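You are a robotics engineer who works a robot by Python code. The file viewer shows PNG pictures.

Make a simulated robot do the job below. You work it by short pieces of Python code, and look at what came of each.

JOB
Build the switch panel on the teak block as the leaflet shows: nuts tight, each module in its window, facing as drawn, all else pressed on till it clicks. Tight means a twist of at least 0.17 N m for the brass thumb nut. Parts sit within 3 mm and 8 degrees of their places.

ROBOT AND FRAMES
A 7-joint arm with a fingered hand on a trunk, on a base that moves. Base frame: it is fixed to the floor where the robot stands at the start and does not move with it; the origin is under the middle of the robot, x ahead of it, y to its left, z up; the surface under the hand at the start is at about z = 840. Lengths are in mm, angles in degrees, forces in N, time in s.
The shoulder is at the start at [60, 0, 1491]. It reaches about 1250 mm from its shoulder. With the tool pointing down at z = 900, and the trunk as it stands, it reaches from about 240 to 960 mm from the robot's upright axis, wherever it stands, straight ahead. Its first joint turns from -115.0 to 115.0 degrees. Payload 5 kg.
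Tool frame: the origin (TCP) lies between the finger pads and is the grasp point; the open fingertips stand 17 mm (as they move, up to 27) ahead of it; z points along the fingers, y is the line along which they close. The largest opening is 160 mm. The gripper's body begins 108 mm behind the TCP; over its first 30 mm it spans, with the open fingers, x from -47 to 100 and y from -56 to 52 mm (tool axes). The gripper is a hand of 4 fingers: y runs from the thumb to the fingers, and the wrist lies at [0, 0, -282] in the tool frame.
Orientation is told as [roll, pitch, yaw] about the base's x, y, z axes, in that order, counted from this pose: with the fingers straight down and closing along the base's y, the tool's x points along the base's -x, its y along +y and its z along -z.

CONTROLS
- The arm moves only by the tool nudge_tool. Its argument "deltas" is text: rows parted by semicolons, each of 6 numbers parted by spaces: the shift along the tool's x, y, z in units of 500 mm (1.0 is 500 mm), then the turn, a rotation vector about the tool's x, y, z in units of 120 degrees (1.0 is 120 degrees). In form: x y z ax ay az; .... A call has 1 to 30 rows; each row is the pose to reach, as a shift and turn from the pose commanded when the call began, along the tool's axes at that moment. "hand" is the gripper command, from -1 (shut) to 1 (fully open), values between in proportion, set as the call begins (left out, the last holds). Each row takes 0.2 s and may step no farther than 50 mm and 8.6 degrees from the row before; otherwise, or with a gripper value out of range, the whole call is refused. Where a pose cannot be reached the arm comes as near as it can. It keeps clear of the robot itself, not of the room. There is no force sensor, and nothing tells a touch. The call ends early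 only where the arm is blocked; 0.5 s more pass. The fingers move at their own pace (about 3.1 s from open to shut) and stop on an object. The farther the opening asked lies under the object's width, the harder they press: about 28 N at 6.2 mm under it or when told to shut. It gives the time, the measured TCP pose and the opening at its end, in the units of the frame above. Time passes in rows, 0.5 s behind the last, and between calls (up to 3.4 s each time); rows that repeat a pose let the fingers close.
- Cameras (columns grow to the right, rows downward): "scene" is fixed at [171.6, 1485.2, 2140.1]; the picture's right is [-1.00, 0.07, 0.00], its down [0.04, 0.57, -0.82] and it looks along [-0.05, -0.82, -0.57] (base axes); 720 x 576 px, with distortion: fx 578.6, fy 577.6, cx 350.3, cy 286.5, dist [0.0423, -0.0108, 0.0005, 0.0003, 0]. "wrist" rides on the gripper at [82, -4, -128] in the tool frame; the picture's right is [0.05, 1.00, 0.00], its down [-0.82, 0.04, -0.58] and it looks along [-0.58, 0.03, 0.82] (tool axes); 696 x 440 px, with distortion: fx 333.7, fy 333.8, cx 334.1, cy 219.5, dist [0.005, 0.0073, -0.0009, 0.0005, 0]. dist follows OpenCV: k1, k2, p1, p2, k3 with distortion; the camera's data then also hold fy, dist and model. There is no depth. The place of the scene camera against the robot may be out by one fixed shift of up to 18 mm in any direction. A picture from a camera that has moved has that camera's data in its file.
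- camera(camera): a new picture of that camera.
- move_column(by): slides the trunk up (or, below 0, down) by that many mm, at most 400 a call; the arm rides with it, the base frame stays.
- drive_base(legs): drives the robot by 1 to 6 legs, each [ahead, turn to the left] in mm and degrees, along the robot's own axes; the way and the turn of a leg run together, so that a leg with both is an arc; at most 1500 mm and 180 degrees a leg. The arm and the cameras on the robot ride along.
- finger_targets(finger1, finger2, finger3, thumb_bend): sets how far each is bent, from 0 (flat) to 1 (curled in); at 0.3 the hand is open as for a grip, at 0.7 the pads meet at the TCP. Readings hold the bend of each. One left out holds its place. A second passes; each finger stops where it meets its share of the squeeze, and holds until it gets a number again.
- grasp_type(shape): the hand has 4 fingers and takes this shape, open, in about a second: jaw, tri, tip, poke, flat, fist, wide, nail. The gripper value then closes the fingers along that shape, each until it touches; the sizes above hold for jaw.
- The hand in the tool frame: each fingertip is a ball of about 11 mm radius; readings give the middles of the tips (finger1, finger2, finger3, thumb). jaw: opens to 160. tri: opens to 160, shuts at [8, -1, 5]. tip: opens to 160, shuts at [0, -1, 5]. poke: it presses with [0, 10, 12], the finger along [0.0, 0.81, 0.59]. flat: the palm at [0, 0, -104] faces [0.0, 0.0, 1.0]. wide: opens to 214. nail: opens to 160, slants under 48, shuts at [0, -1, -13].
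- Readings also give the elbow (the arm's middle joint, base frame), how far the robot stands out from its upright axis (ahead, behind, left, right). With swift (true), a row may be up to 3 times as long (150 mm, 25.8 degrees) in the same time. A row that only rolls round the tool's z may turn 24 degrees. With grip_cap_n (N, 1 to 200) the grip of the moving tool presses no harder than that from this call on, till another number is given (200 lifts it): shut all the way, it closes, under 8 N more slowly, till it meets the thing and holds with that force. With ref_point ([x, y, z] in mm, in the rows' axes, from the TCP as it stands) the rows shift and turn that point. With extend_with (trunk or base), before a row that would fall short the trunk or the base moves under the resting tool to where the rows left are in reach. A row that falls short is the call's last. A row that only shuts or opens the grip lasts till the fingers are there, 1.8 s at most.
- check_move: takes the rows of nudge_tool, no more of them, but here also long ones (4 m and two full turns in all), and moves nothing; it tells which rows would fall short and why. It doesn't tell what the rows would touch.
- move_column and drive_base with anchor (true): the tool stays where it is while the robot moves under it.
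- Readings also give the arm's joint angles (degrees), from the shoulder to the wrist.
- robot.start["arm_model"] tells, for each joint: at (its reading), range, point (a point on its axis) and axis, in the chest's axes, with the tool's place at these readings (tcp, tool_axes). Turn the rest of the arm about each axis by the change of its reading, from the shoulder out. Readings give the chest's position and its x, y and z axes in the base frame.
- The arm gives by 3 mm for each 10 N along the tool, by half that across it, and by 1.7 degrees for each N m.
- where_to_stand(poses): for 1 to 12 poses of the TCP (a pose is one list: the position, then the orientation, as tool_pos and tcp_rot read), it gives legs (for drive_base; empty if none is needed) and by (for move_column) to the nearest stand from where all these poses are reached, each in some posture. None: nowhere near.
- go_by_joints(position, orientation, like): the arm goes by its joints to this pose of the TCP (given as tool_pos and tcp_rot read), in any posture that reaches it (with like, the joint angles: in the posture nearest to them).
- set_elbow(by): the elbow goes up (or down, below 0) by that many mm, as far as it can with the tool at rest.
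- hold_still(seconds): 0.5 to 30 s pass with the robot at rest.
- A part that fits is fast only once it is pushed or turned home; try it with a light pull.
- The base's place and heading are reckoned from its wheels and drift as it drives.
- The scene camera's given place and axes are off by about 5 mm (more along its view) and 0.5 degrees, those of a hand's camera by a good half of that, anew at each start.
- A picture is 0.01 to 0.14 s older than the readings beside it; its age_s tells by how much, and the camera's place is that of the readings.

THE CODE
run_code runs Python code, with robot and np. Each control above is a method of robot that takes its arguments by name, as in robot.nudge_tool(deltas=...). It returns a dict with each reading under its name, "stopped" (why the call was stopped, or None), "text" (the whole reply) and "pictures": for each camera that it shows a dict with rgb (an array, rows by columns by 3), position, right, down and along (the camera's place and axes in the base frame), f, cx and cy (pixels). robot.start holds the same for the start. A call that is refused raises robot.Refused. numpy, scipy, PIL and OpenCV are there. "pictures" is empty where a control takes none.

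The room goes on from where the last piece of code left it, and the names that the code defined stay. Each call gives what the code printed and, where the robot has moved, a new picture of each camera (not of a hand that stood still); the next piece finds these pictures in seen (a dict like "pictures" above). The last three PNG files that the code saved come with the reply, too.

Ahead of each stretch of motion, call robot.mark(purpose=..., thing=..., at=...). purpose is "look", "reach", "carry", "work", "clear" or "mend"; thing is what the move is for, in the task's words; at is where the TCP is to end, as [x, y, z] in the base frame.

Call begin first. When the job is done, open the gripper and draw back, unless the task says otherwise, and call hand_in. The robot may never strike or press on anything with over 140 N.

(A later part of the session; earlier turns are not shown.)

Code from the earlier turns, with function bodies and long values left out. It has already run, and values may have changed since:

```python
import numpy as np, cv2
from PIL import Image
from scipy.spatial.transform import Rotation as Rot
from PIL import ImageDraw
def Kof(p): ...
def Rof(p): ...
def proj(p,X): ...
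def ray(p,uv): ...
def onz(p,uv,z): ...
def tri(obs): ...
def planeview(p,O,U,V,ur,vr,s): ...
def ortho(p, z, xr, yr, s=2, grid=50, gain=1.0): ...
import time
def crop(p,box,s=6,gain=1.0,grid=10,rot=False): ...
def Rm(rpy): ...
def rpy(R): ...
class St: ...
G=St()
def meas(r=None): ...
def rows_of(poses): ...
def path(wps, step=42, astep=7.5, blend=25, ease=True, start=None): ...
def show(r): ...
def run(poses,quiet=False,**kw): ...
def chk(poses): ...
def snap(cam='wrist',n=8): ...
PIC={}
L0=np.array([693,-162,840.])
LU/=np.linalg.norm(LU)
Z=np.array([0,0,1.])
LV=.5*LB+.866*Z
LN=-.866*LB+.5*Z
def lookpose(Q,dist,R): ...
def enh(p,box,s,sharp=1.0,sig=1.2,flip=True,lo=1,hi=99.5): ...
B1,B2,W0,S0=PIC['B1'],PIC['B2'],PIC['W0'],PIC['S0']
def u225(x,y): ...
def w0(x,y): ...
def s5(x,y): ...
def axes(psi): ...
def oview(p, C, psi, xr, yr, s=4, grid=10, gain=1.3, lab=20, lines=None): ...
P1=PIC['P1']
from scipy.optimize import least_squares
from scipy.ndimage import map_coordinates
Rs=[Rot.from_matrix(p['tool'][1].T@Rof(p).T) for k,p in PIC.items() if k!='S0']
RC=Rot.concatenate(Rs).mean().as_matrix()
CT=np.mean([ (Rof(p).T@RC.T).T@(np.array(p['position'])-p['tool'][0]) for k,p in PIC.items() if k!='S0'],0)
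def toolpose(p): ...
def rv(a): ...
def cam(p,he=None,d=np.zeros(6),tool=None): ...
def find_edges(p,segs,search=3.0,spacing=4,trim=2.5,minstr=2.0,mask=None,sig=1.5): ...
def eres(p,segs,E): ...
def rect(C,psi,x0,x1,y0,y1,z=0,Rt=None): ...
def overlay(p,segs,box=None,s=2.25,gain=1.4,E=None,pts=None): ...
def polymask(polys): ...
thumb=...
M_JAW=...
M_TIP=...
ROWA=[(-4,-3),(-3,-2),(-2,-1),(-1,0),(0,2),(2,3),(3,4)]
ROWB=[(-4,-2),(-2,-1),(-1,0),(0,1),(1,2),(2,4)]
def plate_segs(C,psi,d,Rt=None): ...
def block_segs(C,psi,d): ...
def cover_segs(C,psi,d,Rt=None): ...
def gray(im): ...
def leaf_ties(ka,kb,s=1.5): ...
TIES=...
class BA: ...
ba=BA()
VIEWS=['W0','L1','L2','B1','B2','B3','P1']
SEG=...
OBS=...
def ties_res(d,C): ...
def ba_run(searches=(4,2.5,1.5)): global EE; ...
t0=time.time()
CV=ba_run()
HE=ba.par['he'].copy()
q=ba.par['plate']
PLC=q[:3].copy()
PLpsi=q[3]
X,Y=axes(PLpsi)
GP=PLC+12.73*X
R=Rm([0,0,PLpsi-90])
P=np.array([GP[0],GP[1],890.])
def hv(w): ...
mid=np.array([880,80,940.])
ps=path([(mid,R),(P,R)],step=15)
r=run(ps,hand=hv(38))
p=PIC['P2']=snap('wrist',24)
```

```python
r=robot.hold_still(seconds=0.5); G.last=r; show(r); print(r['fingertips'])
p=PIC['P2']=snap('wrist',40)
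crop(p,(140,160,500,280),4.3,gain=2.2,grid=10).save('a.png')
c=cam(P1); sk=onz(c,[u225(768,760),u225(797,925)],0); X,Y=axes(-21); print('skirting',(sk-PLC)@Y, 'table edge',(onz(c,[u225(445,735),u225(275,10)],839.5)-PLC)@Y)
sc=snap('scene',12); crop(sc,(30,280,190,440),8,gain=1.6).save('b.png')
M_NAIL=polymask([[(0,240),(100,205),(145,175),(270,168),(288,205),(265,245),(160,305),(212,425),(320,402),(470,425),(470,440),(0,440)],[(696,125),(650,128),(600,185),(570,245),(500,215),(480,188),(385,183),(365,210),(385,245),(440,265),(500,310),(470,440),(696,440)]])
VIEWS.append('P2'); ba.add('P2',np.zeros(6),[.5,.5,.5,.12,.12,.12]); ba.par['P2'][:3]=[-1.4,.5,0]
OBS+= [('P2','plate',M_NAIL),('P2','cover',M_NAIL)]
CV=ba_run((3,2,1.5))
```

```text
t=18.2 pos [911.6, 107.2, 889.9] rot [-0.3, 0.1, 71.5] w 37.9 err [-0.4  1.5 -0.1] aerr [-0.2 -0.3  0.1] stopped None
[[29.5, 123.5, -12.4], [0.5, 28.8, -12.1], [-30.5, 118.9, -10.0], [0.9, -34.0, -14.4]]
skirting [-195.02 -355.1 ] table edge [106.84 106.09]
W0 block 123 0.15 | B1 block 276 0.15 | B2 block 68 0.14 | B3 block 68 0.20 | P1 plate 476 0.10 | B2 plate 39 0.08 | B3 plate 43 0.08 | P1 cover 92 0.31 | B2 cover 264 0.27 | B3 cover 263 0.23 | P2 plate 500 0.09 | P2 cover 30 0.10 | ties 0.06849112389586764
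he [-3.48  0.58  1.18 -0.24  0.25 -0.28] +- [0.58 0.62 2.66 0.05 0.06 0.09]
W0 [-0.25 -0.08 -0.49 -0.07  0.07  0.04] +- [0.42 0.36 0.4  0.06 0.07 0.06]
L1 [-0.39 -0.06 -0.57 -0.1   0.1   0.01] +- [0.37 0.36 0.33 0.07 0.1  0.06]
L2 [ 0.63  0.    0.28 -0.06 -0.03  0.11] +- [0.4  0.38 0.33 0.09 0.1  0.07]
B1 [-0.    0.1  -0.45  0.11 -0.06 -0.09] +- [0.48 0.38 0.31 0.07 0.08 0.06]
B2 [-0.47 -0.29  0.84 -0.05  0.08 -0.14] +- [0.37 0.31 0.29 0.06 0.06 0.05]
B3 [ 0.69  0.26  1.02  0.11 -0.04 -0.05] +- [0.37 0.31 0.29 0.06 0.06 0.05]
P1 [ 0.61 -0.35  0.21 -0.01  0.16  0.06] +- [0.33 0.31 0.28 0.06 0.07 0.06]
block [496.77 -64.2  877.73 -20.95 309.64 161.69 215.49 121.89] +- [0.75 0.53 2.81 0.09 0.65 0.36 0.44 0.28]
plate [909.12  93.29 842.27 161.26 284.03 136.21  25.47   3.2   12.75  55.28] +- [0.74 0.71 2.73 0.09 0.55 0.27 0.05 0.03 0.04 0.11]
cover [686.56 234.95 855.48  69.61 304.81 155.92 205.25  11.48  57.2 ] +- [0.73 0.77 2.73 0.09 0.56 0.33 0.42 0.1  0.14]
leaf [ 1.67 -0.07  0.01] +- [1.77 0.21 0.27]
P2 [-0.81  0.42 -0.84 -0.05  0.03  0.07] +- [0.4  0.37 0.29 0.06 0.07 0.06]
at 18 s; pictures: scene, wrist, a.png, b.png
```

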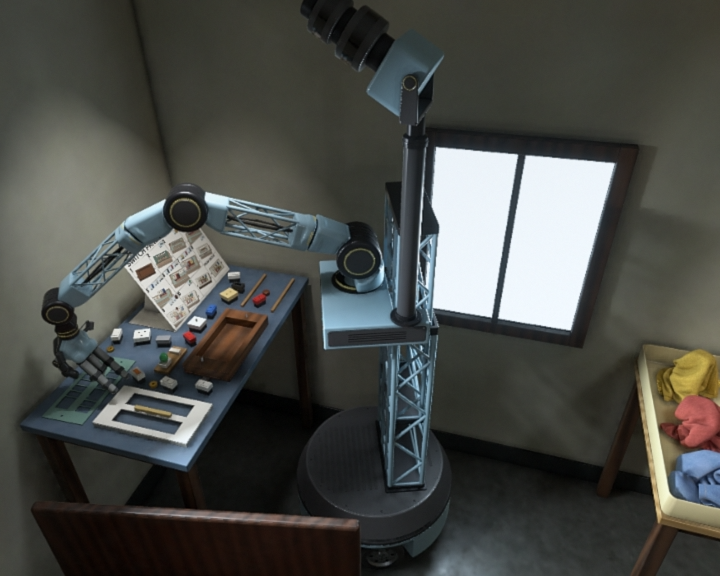

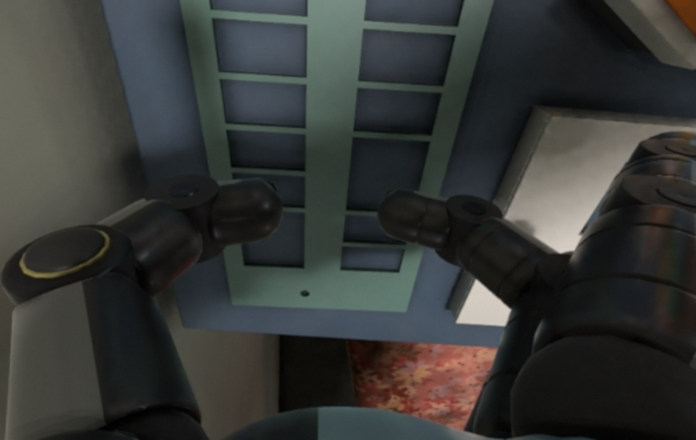

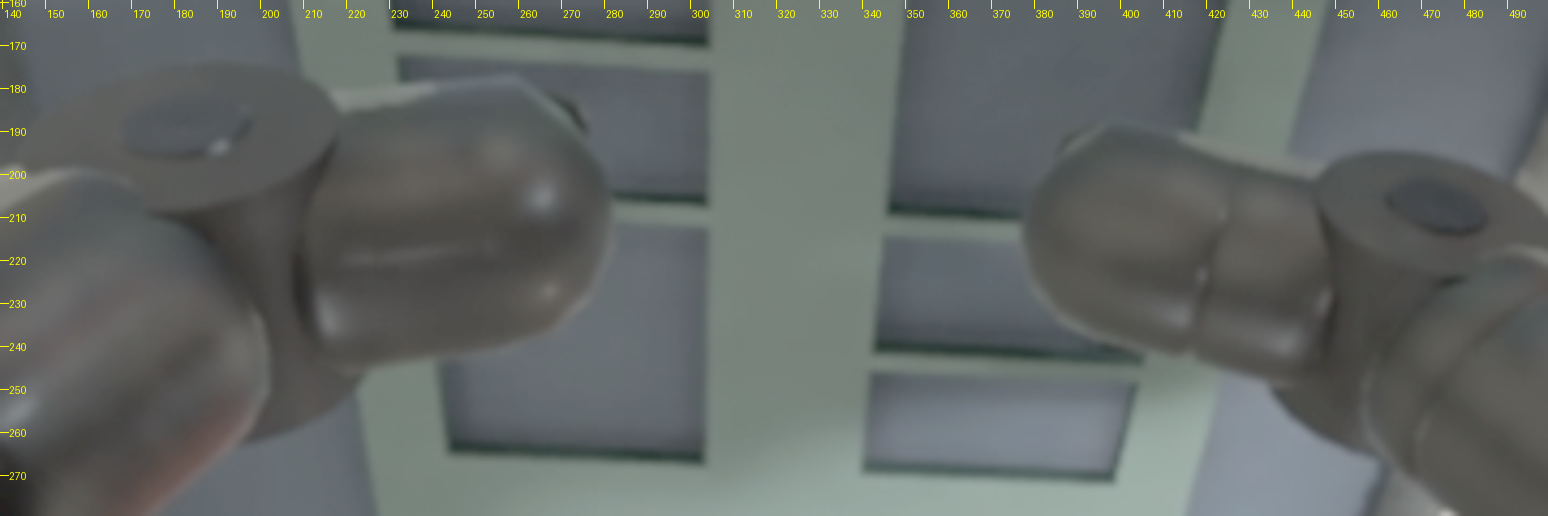

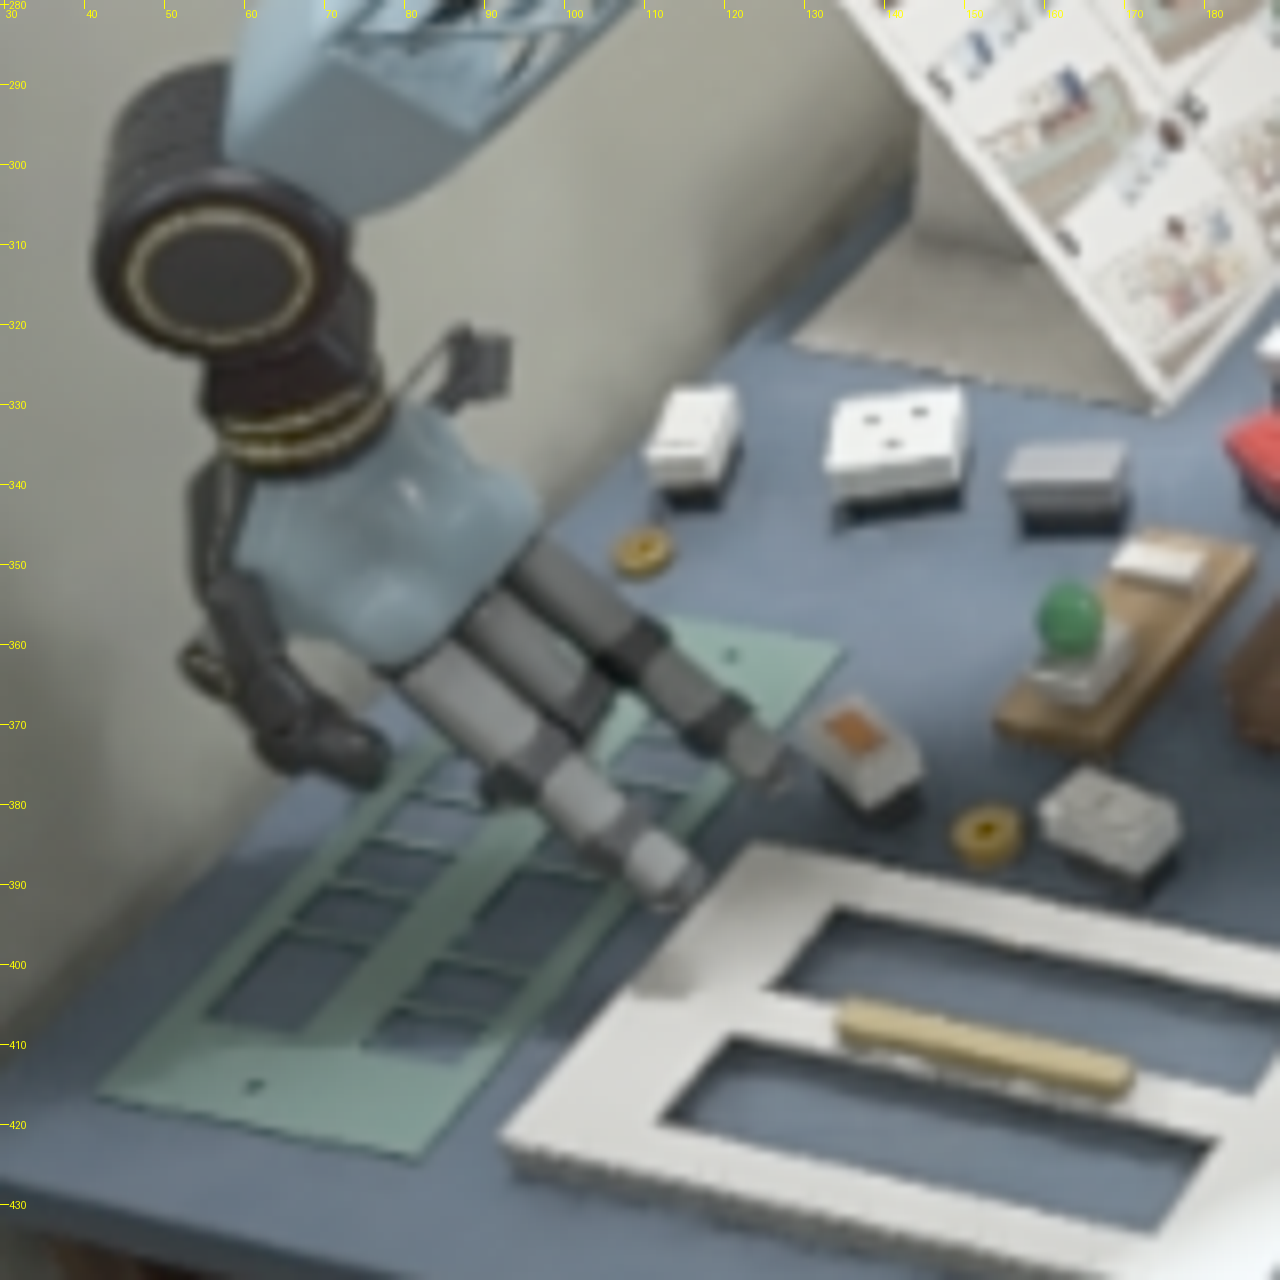

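```python
HE=ba.par['he'].copy()
def tcam(p,he=None): return cam(p,he,tool=(np.zeros(3),np.eye(3)))
def onx(c,uv,x=0):
    d=ray(c,uv); o=c['position']; return o+d*((x-o[0])/d[:,0])[:,None]
tc=tcam(PIC['P2'])
print(proj(tc,PIC['P2']['tips']))
print('balls',onx(tc,[(403,214.5),(250.5,209)],0.5))
print('finger joint disc',onx(tc,[(474,207)],11),'thumb joint disc',onx(tc,[(182.5,189)],14))
for x in (4,6,8): print('nail corners',x,onx(tc,[(386.5,193),(274,186)],x))
```

```text
[[665.34 166.36]
 [398.82 218.51]
 [572.66 276.97]
 [245.95 213.88]]
balls [[  0.5   31.11  -8.93]
 [  0.5  -33.07 -10.11]]
finger joint disc [[ 11.    55.65 -17.22]] thumb joint disc [[ 14.   -54.9  -19.18]]
nail corners 4 [[  4.    25.04   2.53]
 [  4.   -25.19   3.89]]
nail corners 6 [[  6.    24.28  -0.94]
 [  6.   -24.6    0.39]]
nail corners 8 [[  8.    23.53  -4.41]
 [  8.   -24.    -3.11]]
at 18 s; pictures: none, as the robot has not moved
```

```python
q=ba.par['plate']; PLC=q[:3].copy(); PLpsi=q[3]-180; X,Y=axes(PLpsi)   # as it lies: X right, Y away
GP=PLC+12.73*X+22.8*Y
def Rt(yaw,roll=0,pitch=0): return Rm([0,0,yaw])@rv([roll,pitch,0])
# tilt sign: which way lifts the idle fingers?
print(Rt(0,-1)@np.array([0,124,0.]))
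R=Rt(PLpsi,-0.7); P=np.array([GP[0],GP[1],862.])+R@np.array([0,1.0,0])
mid=np.array([*(PLC[:2]+3*Y[:2]),884.])
ps=path([(mid,Rt(26)),(P,R)],step=42,astep=8); print(len(ps),P)
robot.mark(purpose='reach',thing='green plate',at=[float(GP[0]),float(GP[1]),842.])
r=run(ps,hand=hv(26)); print(r['fingertips'],r['joint angles'])
p=PIC['P3']=snap('wrist',24)
overlay(cam(p),SEG['plate'](ba.par['plate']),pts=[cam(p)['T'][0]+cam(p)['T'][1]@t for t in p['tips']]).save('a.png')
```

```text
[  0.   123.98   2.16]
13 [926.94  74.85 862.01]
t=21.3 pos [925.9, 76.0, 861.2] rot [0.8, -0.2, -18.7] w 25.9 err [-1.   1.1 -0.8] aerr [ 0.  -0.2  0. ] stopped None
[[30.2, 124.9, -14.8], [-0.6, 23.3, -12.4], [-29.7, 124.0, -13.2], [-0.2, -26.1, -13.3]] [-8.1, 67.7, -6.8, 60.3, 9.0, 52.0, -71.4]
at 21 s; pictures: scene, wrist, a.png
```

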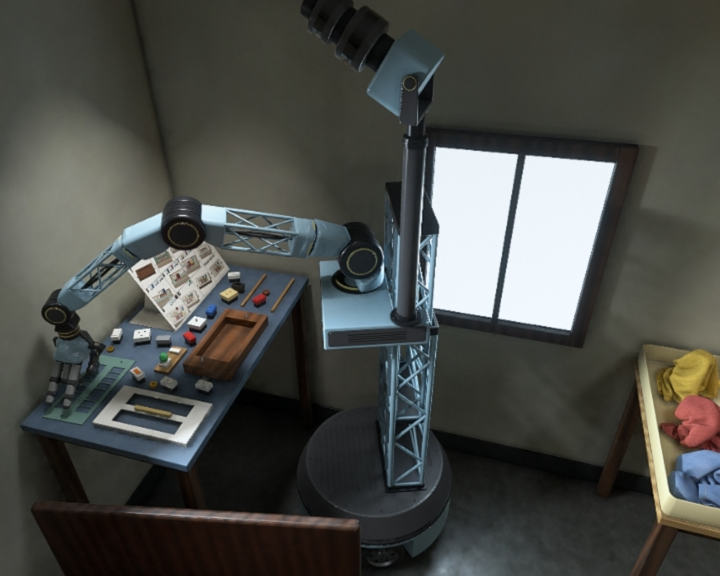

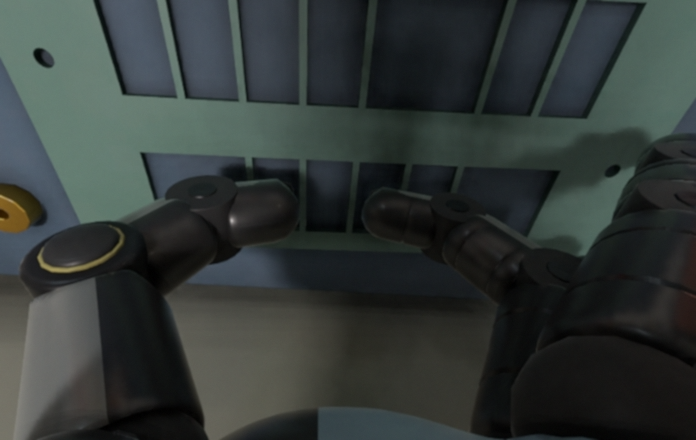

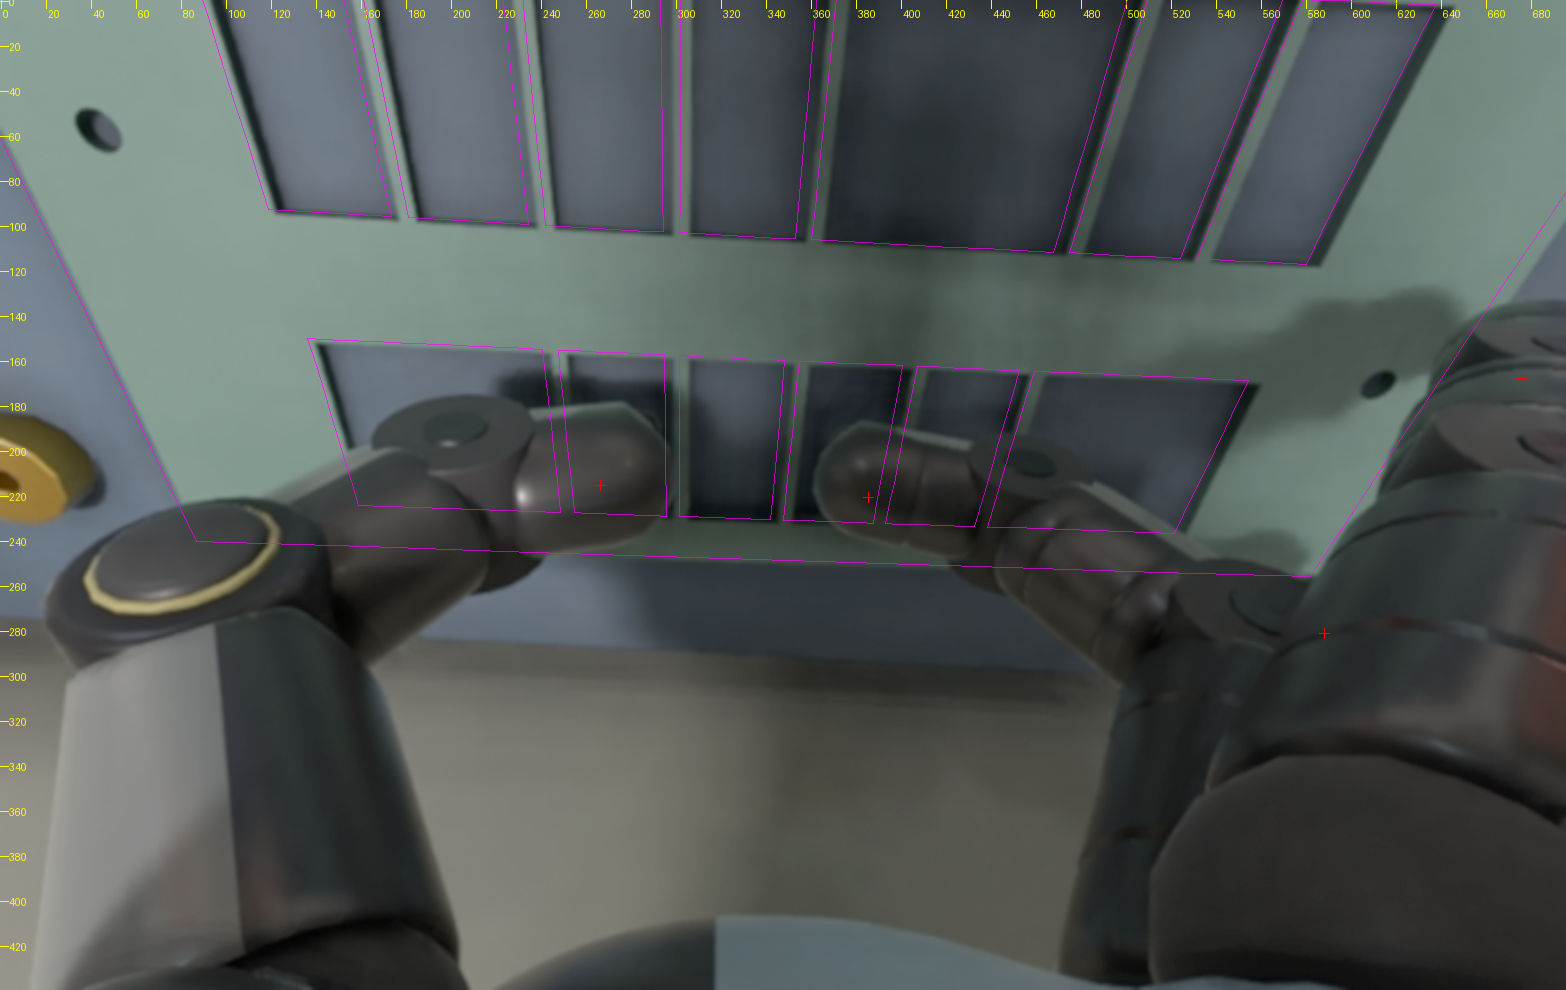

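```python
M_NAIL2=polymask([[(0,240),(100,205),(160,175),(285,170),(304,205),(285,245),(160,305),(212,425),(320,402),(470,425),(470,440),(0,440)],[(696,125),(650,128),(600,185),(570,245),(500,215),(470,185),(375,181),(355,210),(375,245),(440,265),(500,310),(470,440),(696,440)]])
def pts_init(p,X,uv,sig=(2,2,2,.3,.3,.3)):
    f=lambda d: np.concatenate([(proj(cam(p,None,d),np.array(X,float))-np.array(uv)).ravel()/.7,d/np.array(sig)])
    return least_squares(f,np.zeros(6)).x
q=ba.par['plate']; X,Y=axes(q[3]-180); C=q[:3]
d=pts_init(PIC['P3'],[C+100.3*X-12.75*Y,C-100.3*X-12.75*Y,C+100.3*X+12.75*Y,C-100.3*X+12.75*Y],[u225(274,212),u225(1321,266),u225(315,343),u225(1259,383)]); print(d)
VIEWS.append('P3'); ba.add('P3',np.zeros(6),[.5,.5,.5,.12,.12,.12]); ba.par['P3']=d
OBS+= [('P3','plate',M_NAIL2)]
CV=ba_run((2,1.5))
HE=ba.par['he'].copy()
q=ba.par['plate']; X,Y=axes(q[3]-180); C=q[:3]; Pt,Rtool=CV['P3']['T']
print('plate centre in tool',Rtool.T@(C-Pt),'grasp pt',Rtool.T@(C+12.73*X+22.8*Y-Pt))
print('ball fronts',onx(tcam(PIC['P3']),[(362.5,213),(298,210)]))
def centroid(p,uv,r=8,dark=True):
    x,y=int(round(uv[0])),int(round(uv[1])); g=p['rgbf'][y-r:y+r+1,x-r:x+r+1]
    b=np.median(np.concatenate([g[0],g[-1],g[:,0],g[:,-1]]),0)
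    w=(g[...,1]-g[...,2]*.5-g[...,0]*.5); wb=b[1]-b[2]*.5-b[0]*.5
    w=np.clip(wb-w,0,None)+np.clip(b[1]-g[...,1],0,None)*.3; w=np.clip((w-.2*w.max())/(.35*w.max()),0,1)
    yy,xx=np.mgrid[-r:r+1,-r:r+1]; return np.array([x+(w*xx).sum()/w.sum(),y+(w*yy).sum()/w.sum()]),w.sum()
for v,uv,r in [('P3',u225(98,130),15),('P3',u225(1378,384),12),('P1',u225(721,97),10),('P1',u225(635,677),7),('P2',u225(685,661),8)]:
    c,a=centroid(PIC[v],uv,r); w=onz(CV[v],c,C[2])-C
    e=onz(CV[v],[c+[1,0],c+[0,1]],C[2])-C-w
    print(v,np.round([w@X,w@Y],2),'dia %.2f'%(2*np.sqrt(a*abs(np.cross(e[0],e[1])[2])/np.pi)))
overlay(CV['P3'],SEG['plate'](q)+plate_segs(C-[0,0,2.5],q[3],q[4:]),box=(0,0,330,220),s=4.7).save('a.png')
```

```text
[-0.71 -1.79 -1.37 -0.02 -0.08 -0.05]
W0 block 123 0.16 | B1 block 276 0.15 | B2 block 68 0.14 | B3 block 68 0.18 | P1 plate 476 0.10 | B2 plate 38 0.06 | B3 plate 42 0.09 | P1 cover 92 0.32 | B2 cover 264 0.28 | B3 cover 263 0.23 | P2 plate 502 0.09 | P2 cover 31 0.11 | P3 plate 519 0.08 | ties 0.06986828072263052
he [-3.96 -0.15  1.89 -0.25  0.22 -0.27] +- [0.38 0.39 2.4  0.05 0.05 0.09]
W0 [-0.38 -0.14 -0.3  -0.05  0.08  0.04] +- [0.41 0.36 0.39 0.06 0.07 0.05]
L1 [-0.22  0.13 -0.67 -0.08  0.09  0.  ] +- [0.37 0.34 0.32 0.07 0.1  0.06]
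L2 [ 0.87  0.4   0.32 -0.02 -0.04  0.11] +- [0.38 0.34 0.33 0.09 0.1  0.07]
B1 [-0.19 -0.22 -0.44  0.08 -0.05 -0.1 ] +- [0.42 0.32 0.32 0.07 0.08 0.05]
B2 [-0.47 -0.18  0.98 -0.05  0.07 -0.12] +- [0.37 0.31 0.29 0.06 0.06 0.05]
B3 [ 0.68  0.37  1.17  0.1  -0.06 -0.03] +- [0.37 0.31 0.29 0.06 0.06 0.05]
P1 [ 0.66 -0.29  0.5  -0.02  0.14  0.07] +- [0.31 0.29 0.26 0.06 0.06 0.05]
block [497.64 -64.   876.46 -20.96 310.6  162.13 216.13 122.23] +- [0.66 0.4  2.54 0.08 0.55 0.31 0.37 0.25]
plate [910.08  93.73 841.84 161.26 284.19 136.25  25.48   3.2   12.71  55.29] +- [0.42 0.42 2.42 0.09 0.5  0.24 0.05 0.02 0.03 0.1 ]
cover [687.47 235.36 855.07  69.62 304.84 156.06 205.26  11.52  57.26] +- [0.54 0.58 2.42 0.09 0.5  0.3  0.38 0.1  0.13]
leaf [ 0.46 -0.06 -0.04] +- [1.62 0.2  0.27]
P2 [-0.71  0.53 -0.55 -0.06  0.03  0.08] +- [0.36 0.35 0.25 0.06 0.06 0.05]
P3 [-0.22 -0.59 -1.01 -0.02 -0.06 -0.02] +- [0.44 0.42 0.26 0.05 0.06 0.05]
plate centre in tool [22.57 11.01 20.52] grasp pt [-0.23 -1.71 20.41]
ball fronts [[  0.    13.06  -8.62]
 [  0.   -14.15  -8.6 ]]
P3 [126.03 -25.04] dia 6.95
P3 [-125.76   11.55] dia 6.65
P1 [125.99 -25.08] dia 7.09
P1 [-125.9    11.83] dia 7.30
P2 [-125.86   12.05] dia 6.96
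at 21 s; pictures: a.png
```

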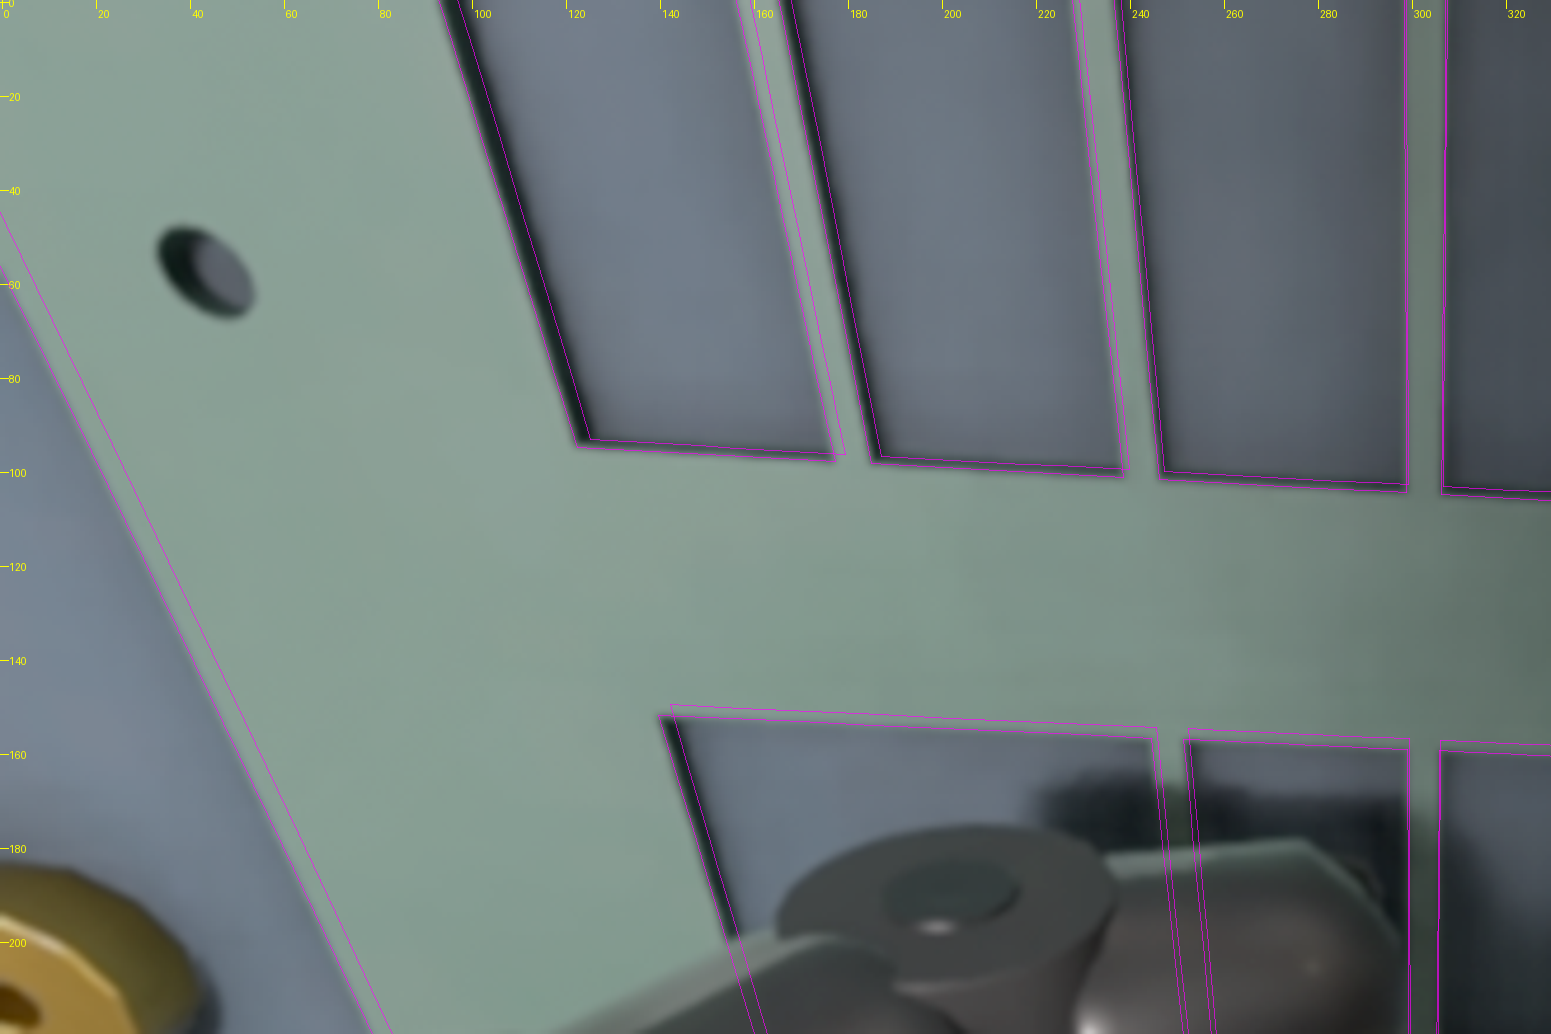

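```python
P=G.P+G.R@np.array([0,-1.1,0]); 
ps=[(P+[0,0,-dz],G.R) for dz in (7,13,18,21,22.5)]
r=run(ps); print(r['fingertips'],r['joint angles'])
p=PIC['P4']=snap('wrist',16)
def localize(p,segs,mask,d0=None,sig=(3,3,3,1,1,1),searches=(4,2.5,1.5),spacing=6,quiet=False):
    d=np.zeros(6) if d0 is None else np.array(d0,float)
    for se in searches:
        E=find_edges(cam(p,None,d),segs,search=se,mask=mask,spacing=spacing)
        def f(d):
            r=eres(cam(p,None,d),segs,E)/.4; return np.concatenate([np.sign(r)*np.sqrt(2*np.log1p(r*r/2)),d/np.array(sig)])
        o=least_squares(f,d); d=o.x
    c=cam(p,None,d); c['d']=d; c['E']=E
    if not quiet: print('localize d',d,'n',len(E),'med %.2f'%np.median(np.abs(eres(c,segs,E))),'sd',np.sqrt(np.diag(np.linalg.inv(o.jac.T@o.jac))))
    return c
c=localize(p,SEG['plate'](q),M_NAIL2,d0=ba.par['P3'],searches=(3,2,1.5)); Pt,Rtool=c['T']
print('grasp pt in tool',Rtool.T@(C+12.73*X+22.8*Y-Pt),rpy(Rtool))
overlay(c,SEG['plate'](q),gain=1.8).save('a.png')
```

```text
t=22.6 pos [927.3, 74.8, 839.5] rot [0.8, 0.0, -18.5] w 26.3 err [0.7 1.  0. ] aerr [ 0.1 -0.   0.2] stopped None
[[30.2, 124.9, -14.8], [-0.6, 23.3, -12.4], [-29.7, 124.0, -13.2], [-0.2, -26.1, -13.3]] [-7.9, 69.4, -6.6, 59.5, 8.8, 51.0, -71.4]
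localize d [-0.76 -0.86 -0.11 -0.08 -0.02  0.03] n 544 med 0.08 sd [0.02 0.01 0.02 0.01 0.02 0.01]
grasp pt in tool [-0.3  -0.7  -1.13] [  0.85  -0.19 -18.59]
at 23 s; pictures: scene, wrist, a.png
```

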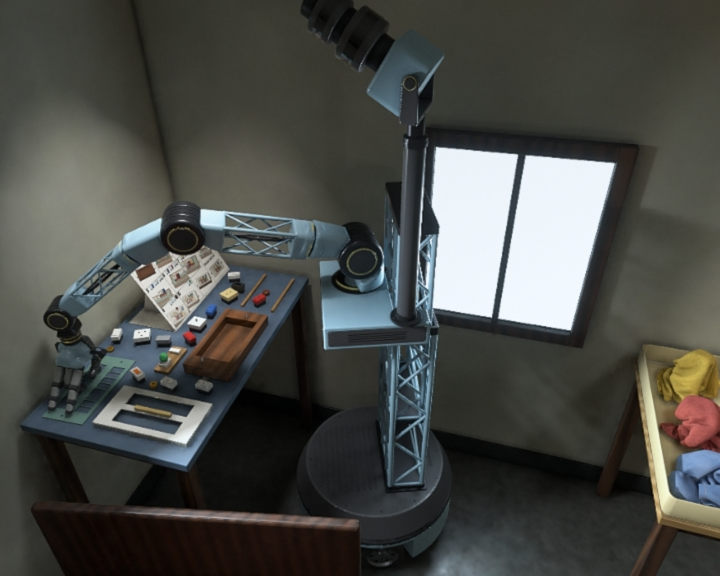

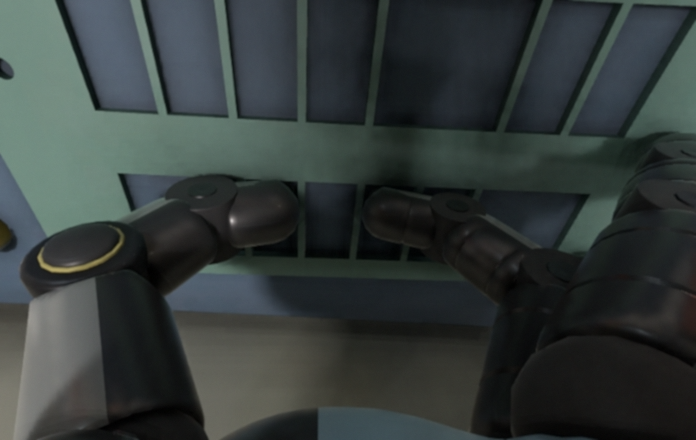

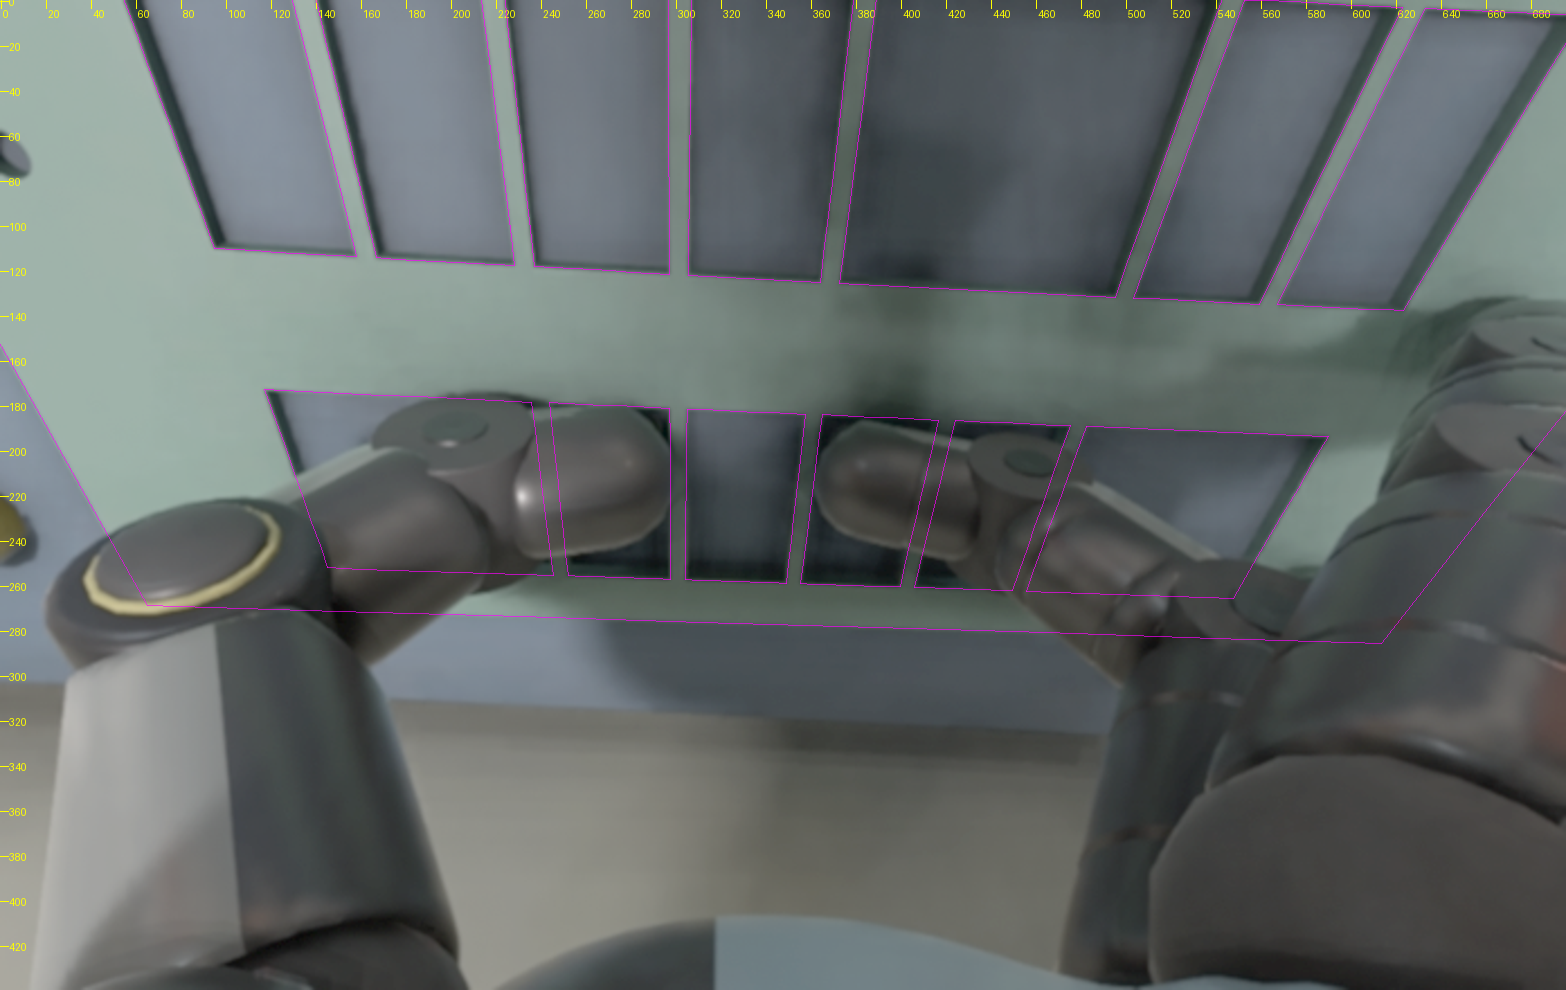

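```python
r=run([(G.P+[0,0,-2.5],G.R)]); print(r['fingertips'],r['joint angles'])
p=PIC['P5']=snap('wrist',10)
c=localize(p,SEG['plate'](q),M_NAIL2,d0=c['d'],searches=(3,2,1.5)); Pt,Rtool=c['T']
print('grasp pt in tool',Rtool.T@(C+12.73*X+22.8*Y-Pt),rpy(Rtool))
crop(p,(150,150,510,290),4.3,gain=2.2).save('a.png')
```

```text
t=23.3 pos [927.3, 75.5, 839.8] rot [0.6, -0.2, -18.6] w 25.9 err [0.7 1.7 2.8] aerr [-0.2 -0.2  0.1] stopped None
[[30.2, 124.9, -14.8], [-0.6, 23.3, -12.4], [-29.7, 124.0, -13.2], [-0.3, -25.0, -14.7]] [-8.0, 69.6, -6.7, 59.4, 8.7, 51.1, -71.3]
localize d [ 0.03  0.01  0.03  0.03  0.   -0.04] n 542 med 0.09 sd [0.02 0.01 0.02 0.01 0.02 0.01]
grasp pt in tool [-0.08 -0.58 -1.93] [  0.63  -0.26 -18.59]
at 23 s; pictures: scene, wrist, a.png
```

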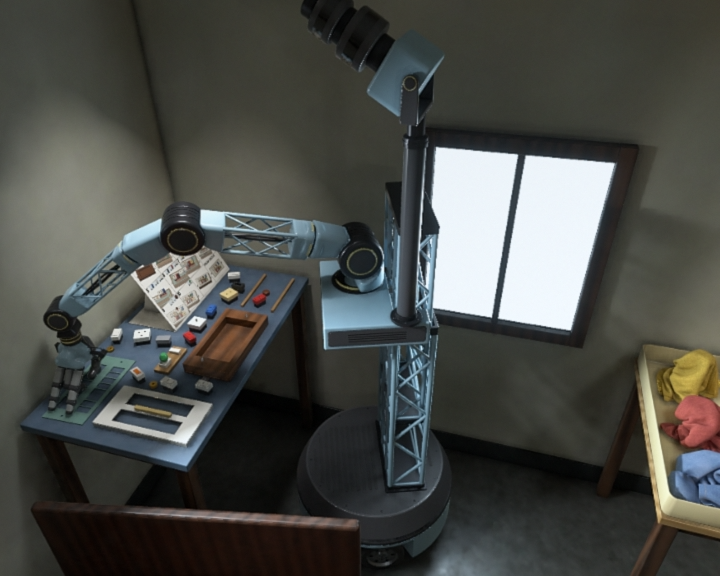

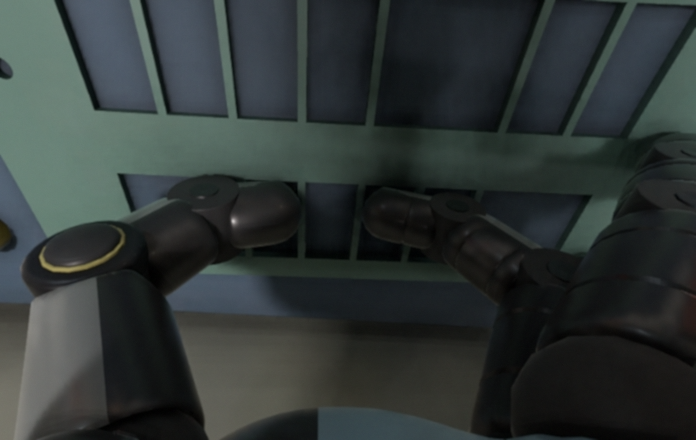

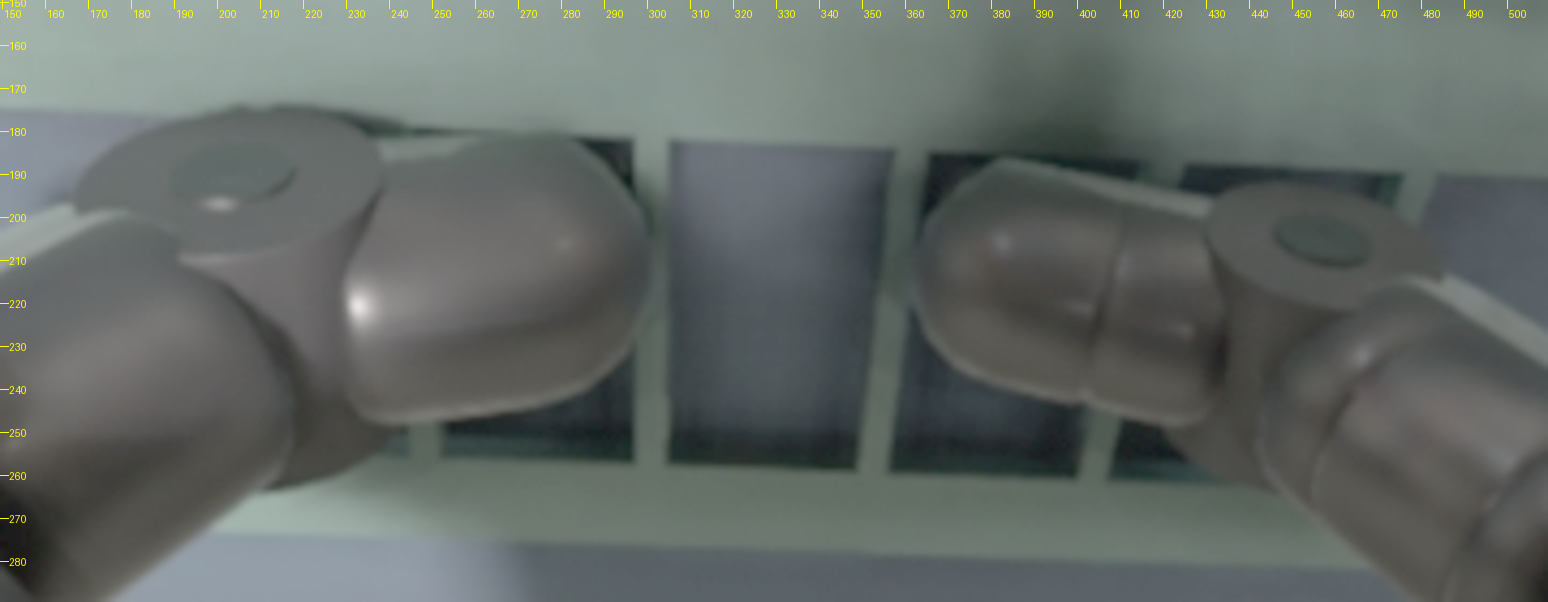

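```python
r=run([(G.P+[0,0,-1.5],Rt(PLpsi,0.2))]); print(r['fingertips'])
p=PIC['P6']=snap('wrist',10)
c=localize(p,SEG['plate'](q),M_NAIL2,d0=c['d'],searches=(3,2,1.5)); Pt,Rtool=c['T']
print('grasp pt in tool',Rtool.T@(C+12.73*X+22.8*Y-Pt),rpy(Rtool))
r=run([(G.P,G.R)],hand=-1,grip_cap_n=12); print(r['fingertips'])
p=PIC['P7']=snap('wrist',10)
c=localize(p,SEG['plate'](q),M_NAIL2,d0=c['d'],searches=(3,2,1.5)); Pt,Rtool=c['T']
print('grasp pt in tool',Rtool.T@(C+12.73*X+22.8*Y-Pt),rpy(Rtool))
crop(PIC['P6'],(150,150,510,290),4.3,gain=2.2).save('a.png')
crop(p,(150,150,510,290),4.3,gain=2.2).save('b.png')
```

```text
t=24.1 pos [927.2, 75.5, 839.7] rot [-0.1, -0.3, -18.4] w 25.4 err [0.6 1.7 4.2] aerr [-0.  -0.3  0.3] stopped None
[[30.2, 124.9, -14.8], [-0.6, 23.3, -12.4], [-29.8, 123.2, -14.6], [-0.5, -25.1, -13.1]]
localize d [ 0.87  0.03  1.07 -0.07 -0.13 -0.08] n 547 med 0.09 sd [0.02 0.01 0.02 0.01 0.02 0.01]
grasp pt in tool [-0.07 -0.58 -1.96] [ -0.01  -0.26 -18.57]
t=25.2 pos [928.0, 76.5, 839.5] rot [0.7, -0.2, -18.5] w 20.6 err [1.4 2.7 4. ] aerr [ 0.8 -0.5  0.2] stopped None
[[30.4, 120.9, -12.0], [0.3, 20.2, -11.8], [-30.0, 119.7, -10.6], [0.2, -24.4, -14.4]]
localize d [ 1.07  0.47 -0.94 -0.05 -0.02  0.04] n 536 med 0.09 sd [0.02 0.01 0.02 0.01 0.02 0.01]
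grasp pt in tool [-0.   -1.37 -1.61] [  0.72  -0.31 -18.56]
at 25 s; pictures: scene, wrist, a.png, b.png
```

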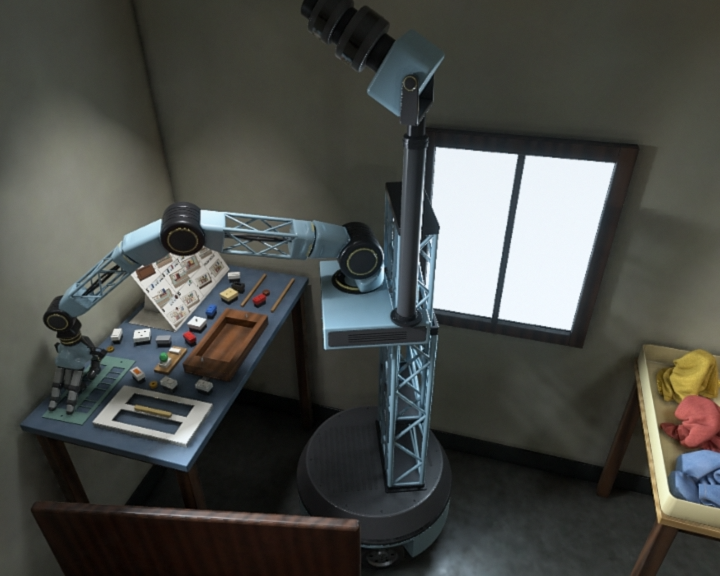

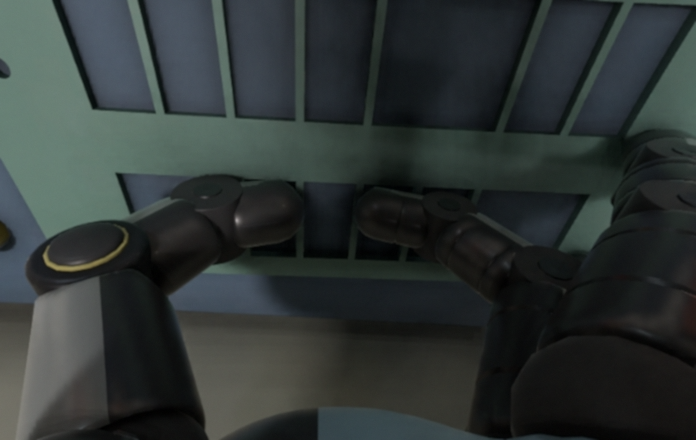

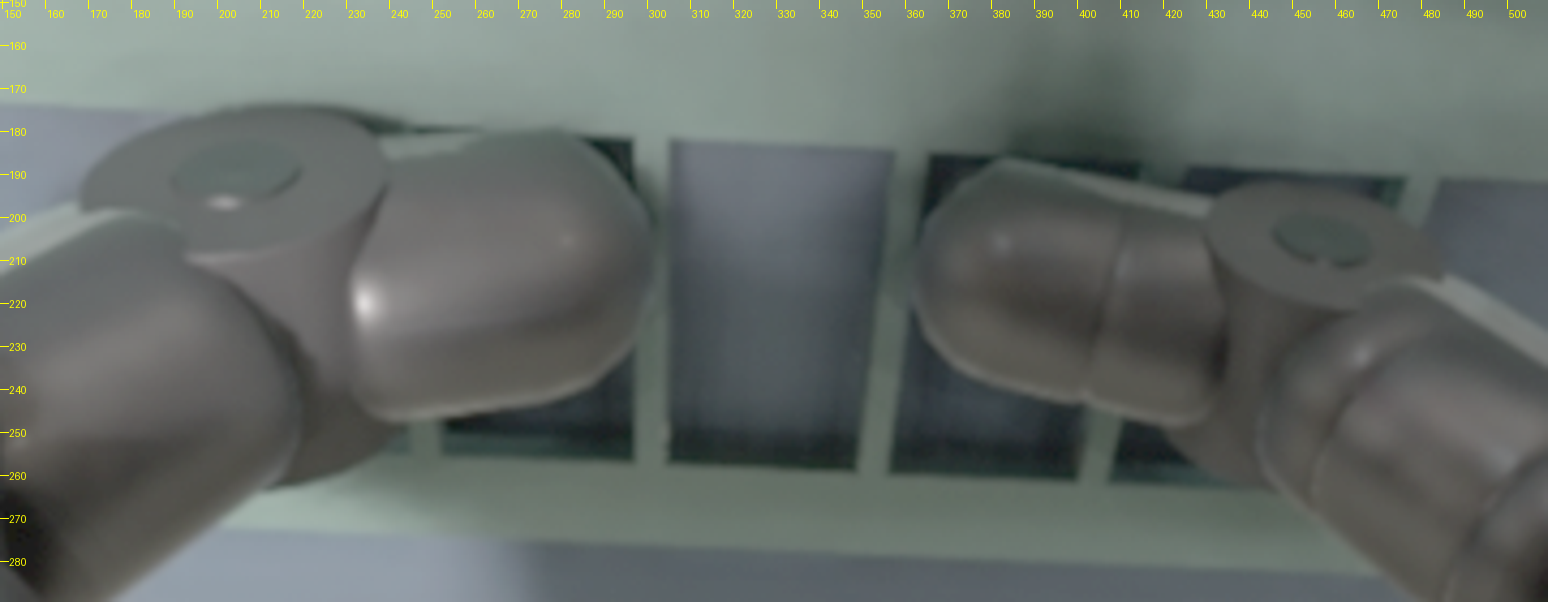

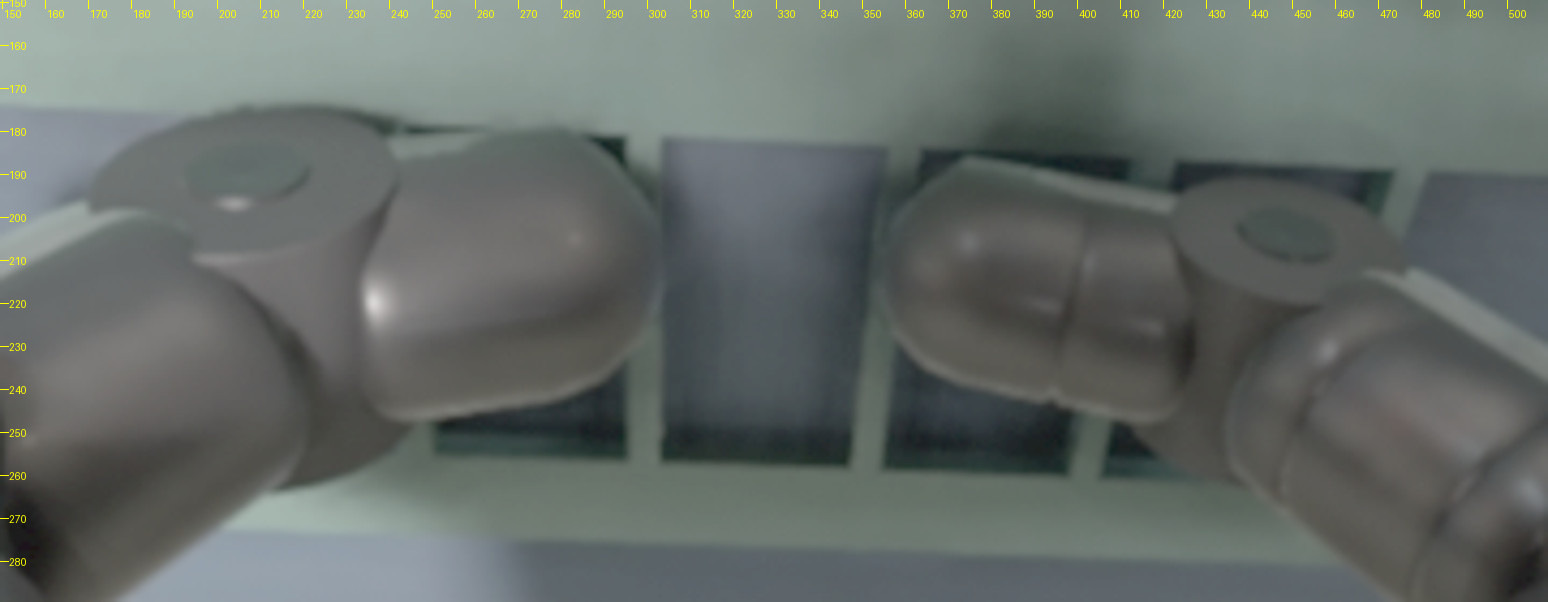

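```python
robot.mark(purpose='carry',thing='green plate',at=[497.,-64.,880.])
P=G.P.copy(); R=Rt(PLpsi,-0.3)
r=run([(P+[0,0,dz],R) for dz in (4,9,15,22)]); print(r['fingertips'])
p=PIC['P8']=snap('wrist',10)
Image.fromarray(p['rgb']).resize((1566,990),Image.BICUBIC).save('a.png')
```

```text
t=26.5 pos [927.2, 74.5, 856.4] rot [0.5, -0.2, -18.6] w 8.6 err [ 0.6  0.7 -1.1] aerr [ 0.1 -0.3  0.1] stopped None
[[30.7, 101.7, 1.3], [0.1, 7.8, -16.7], [-30.5, 104.7, -0.1], [-0.4, -14.8, -17.1]]
at 27 s; pictures: scene, wrist, a.png
```

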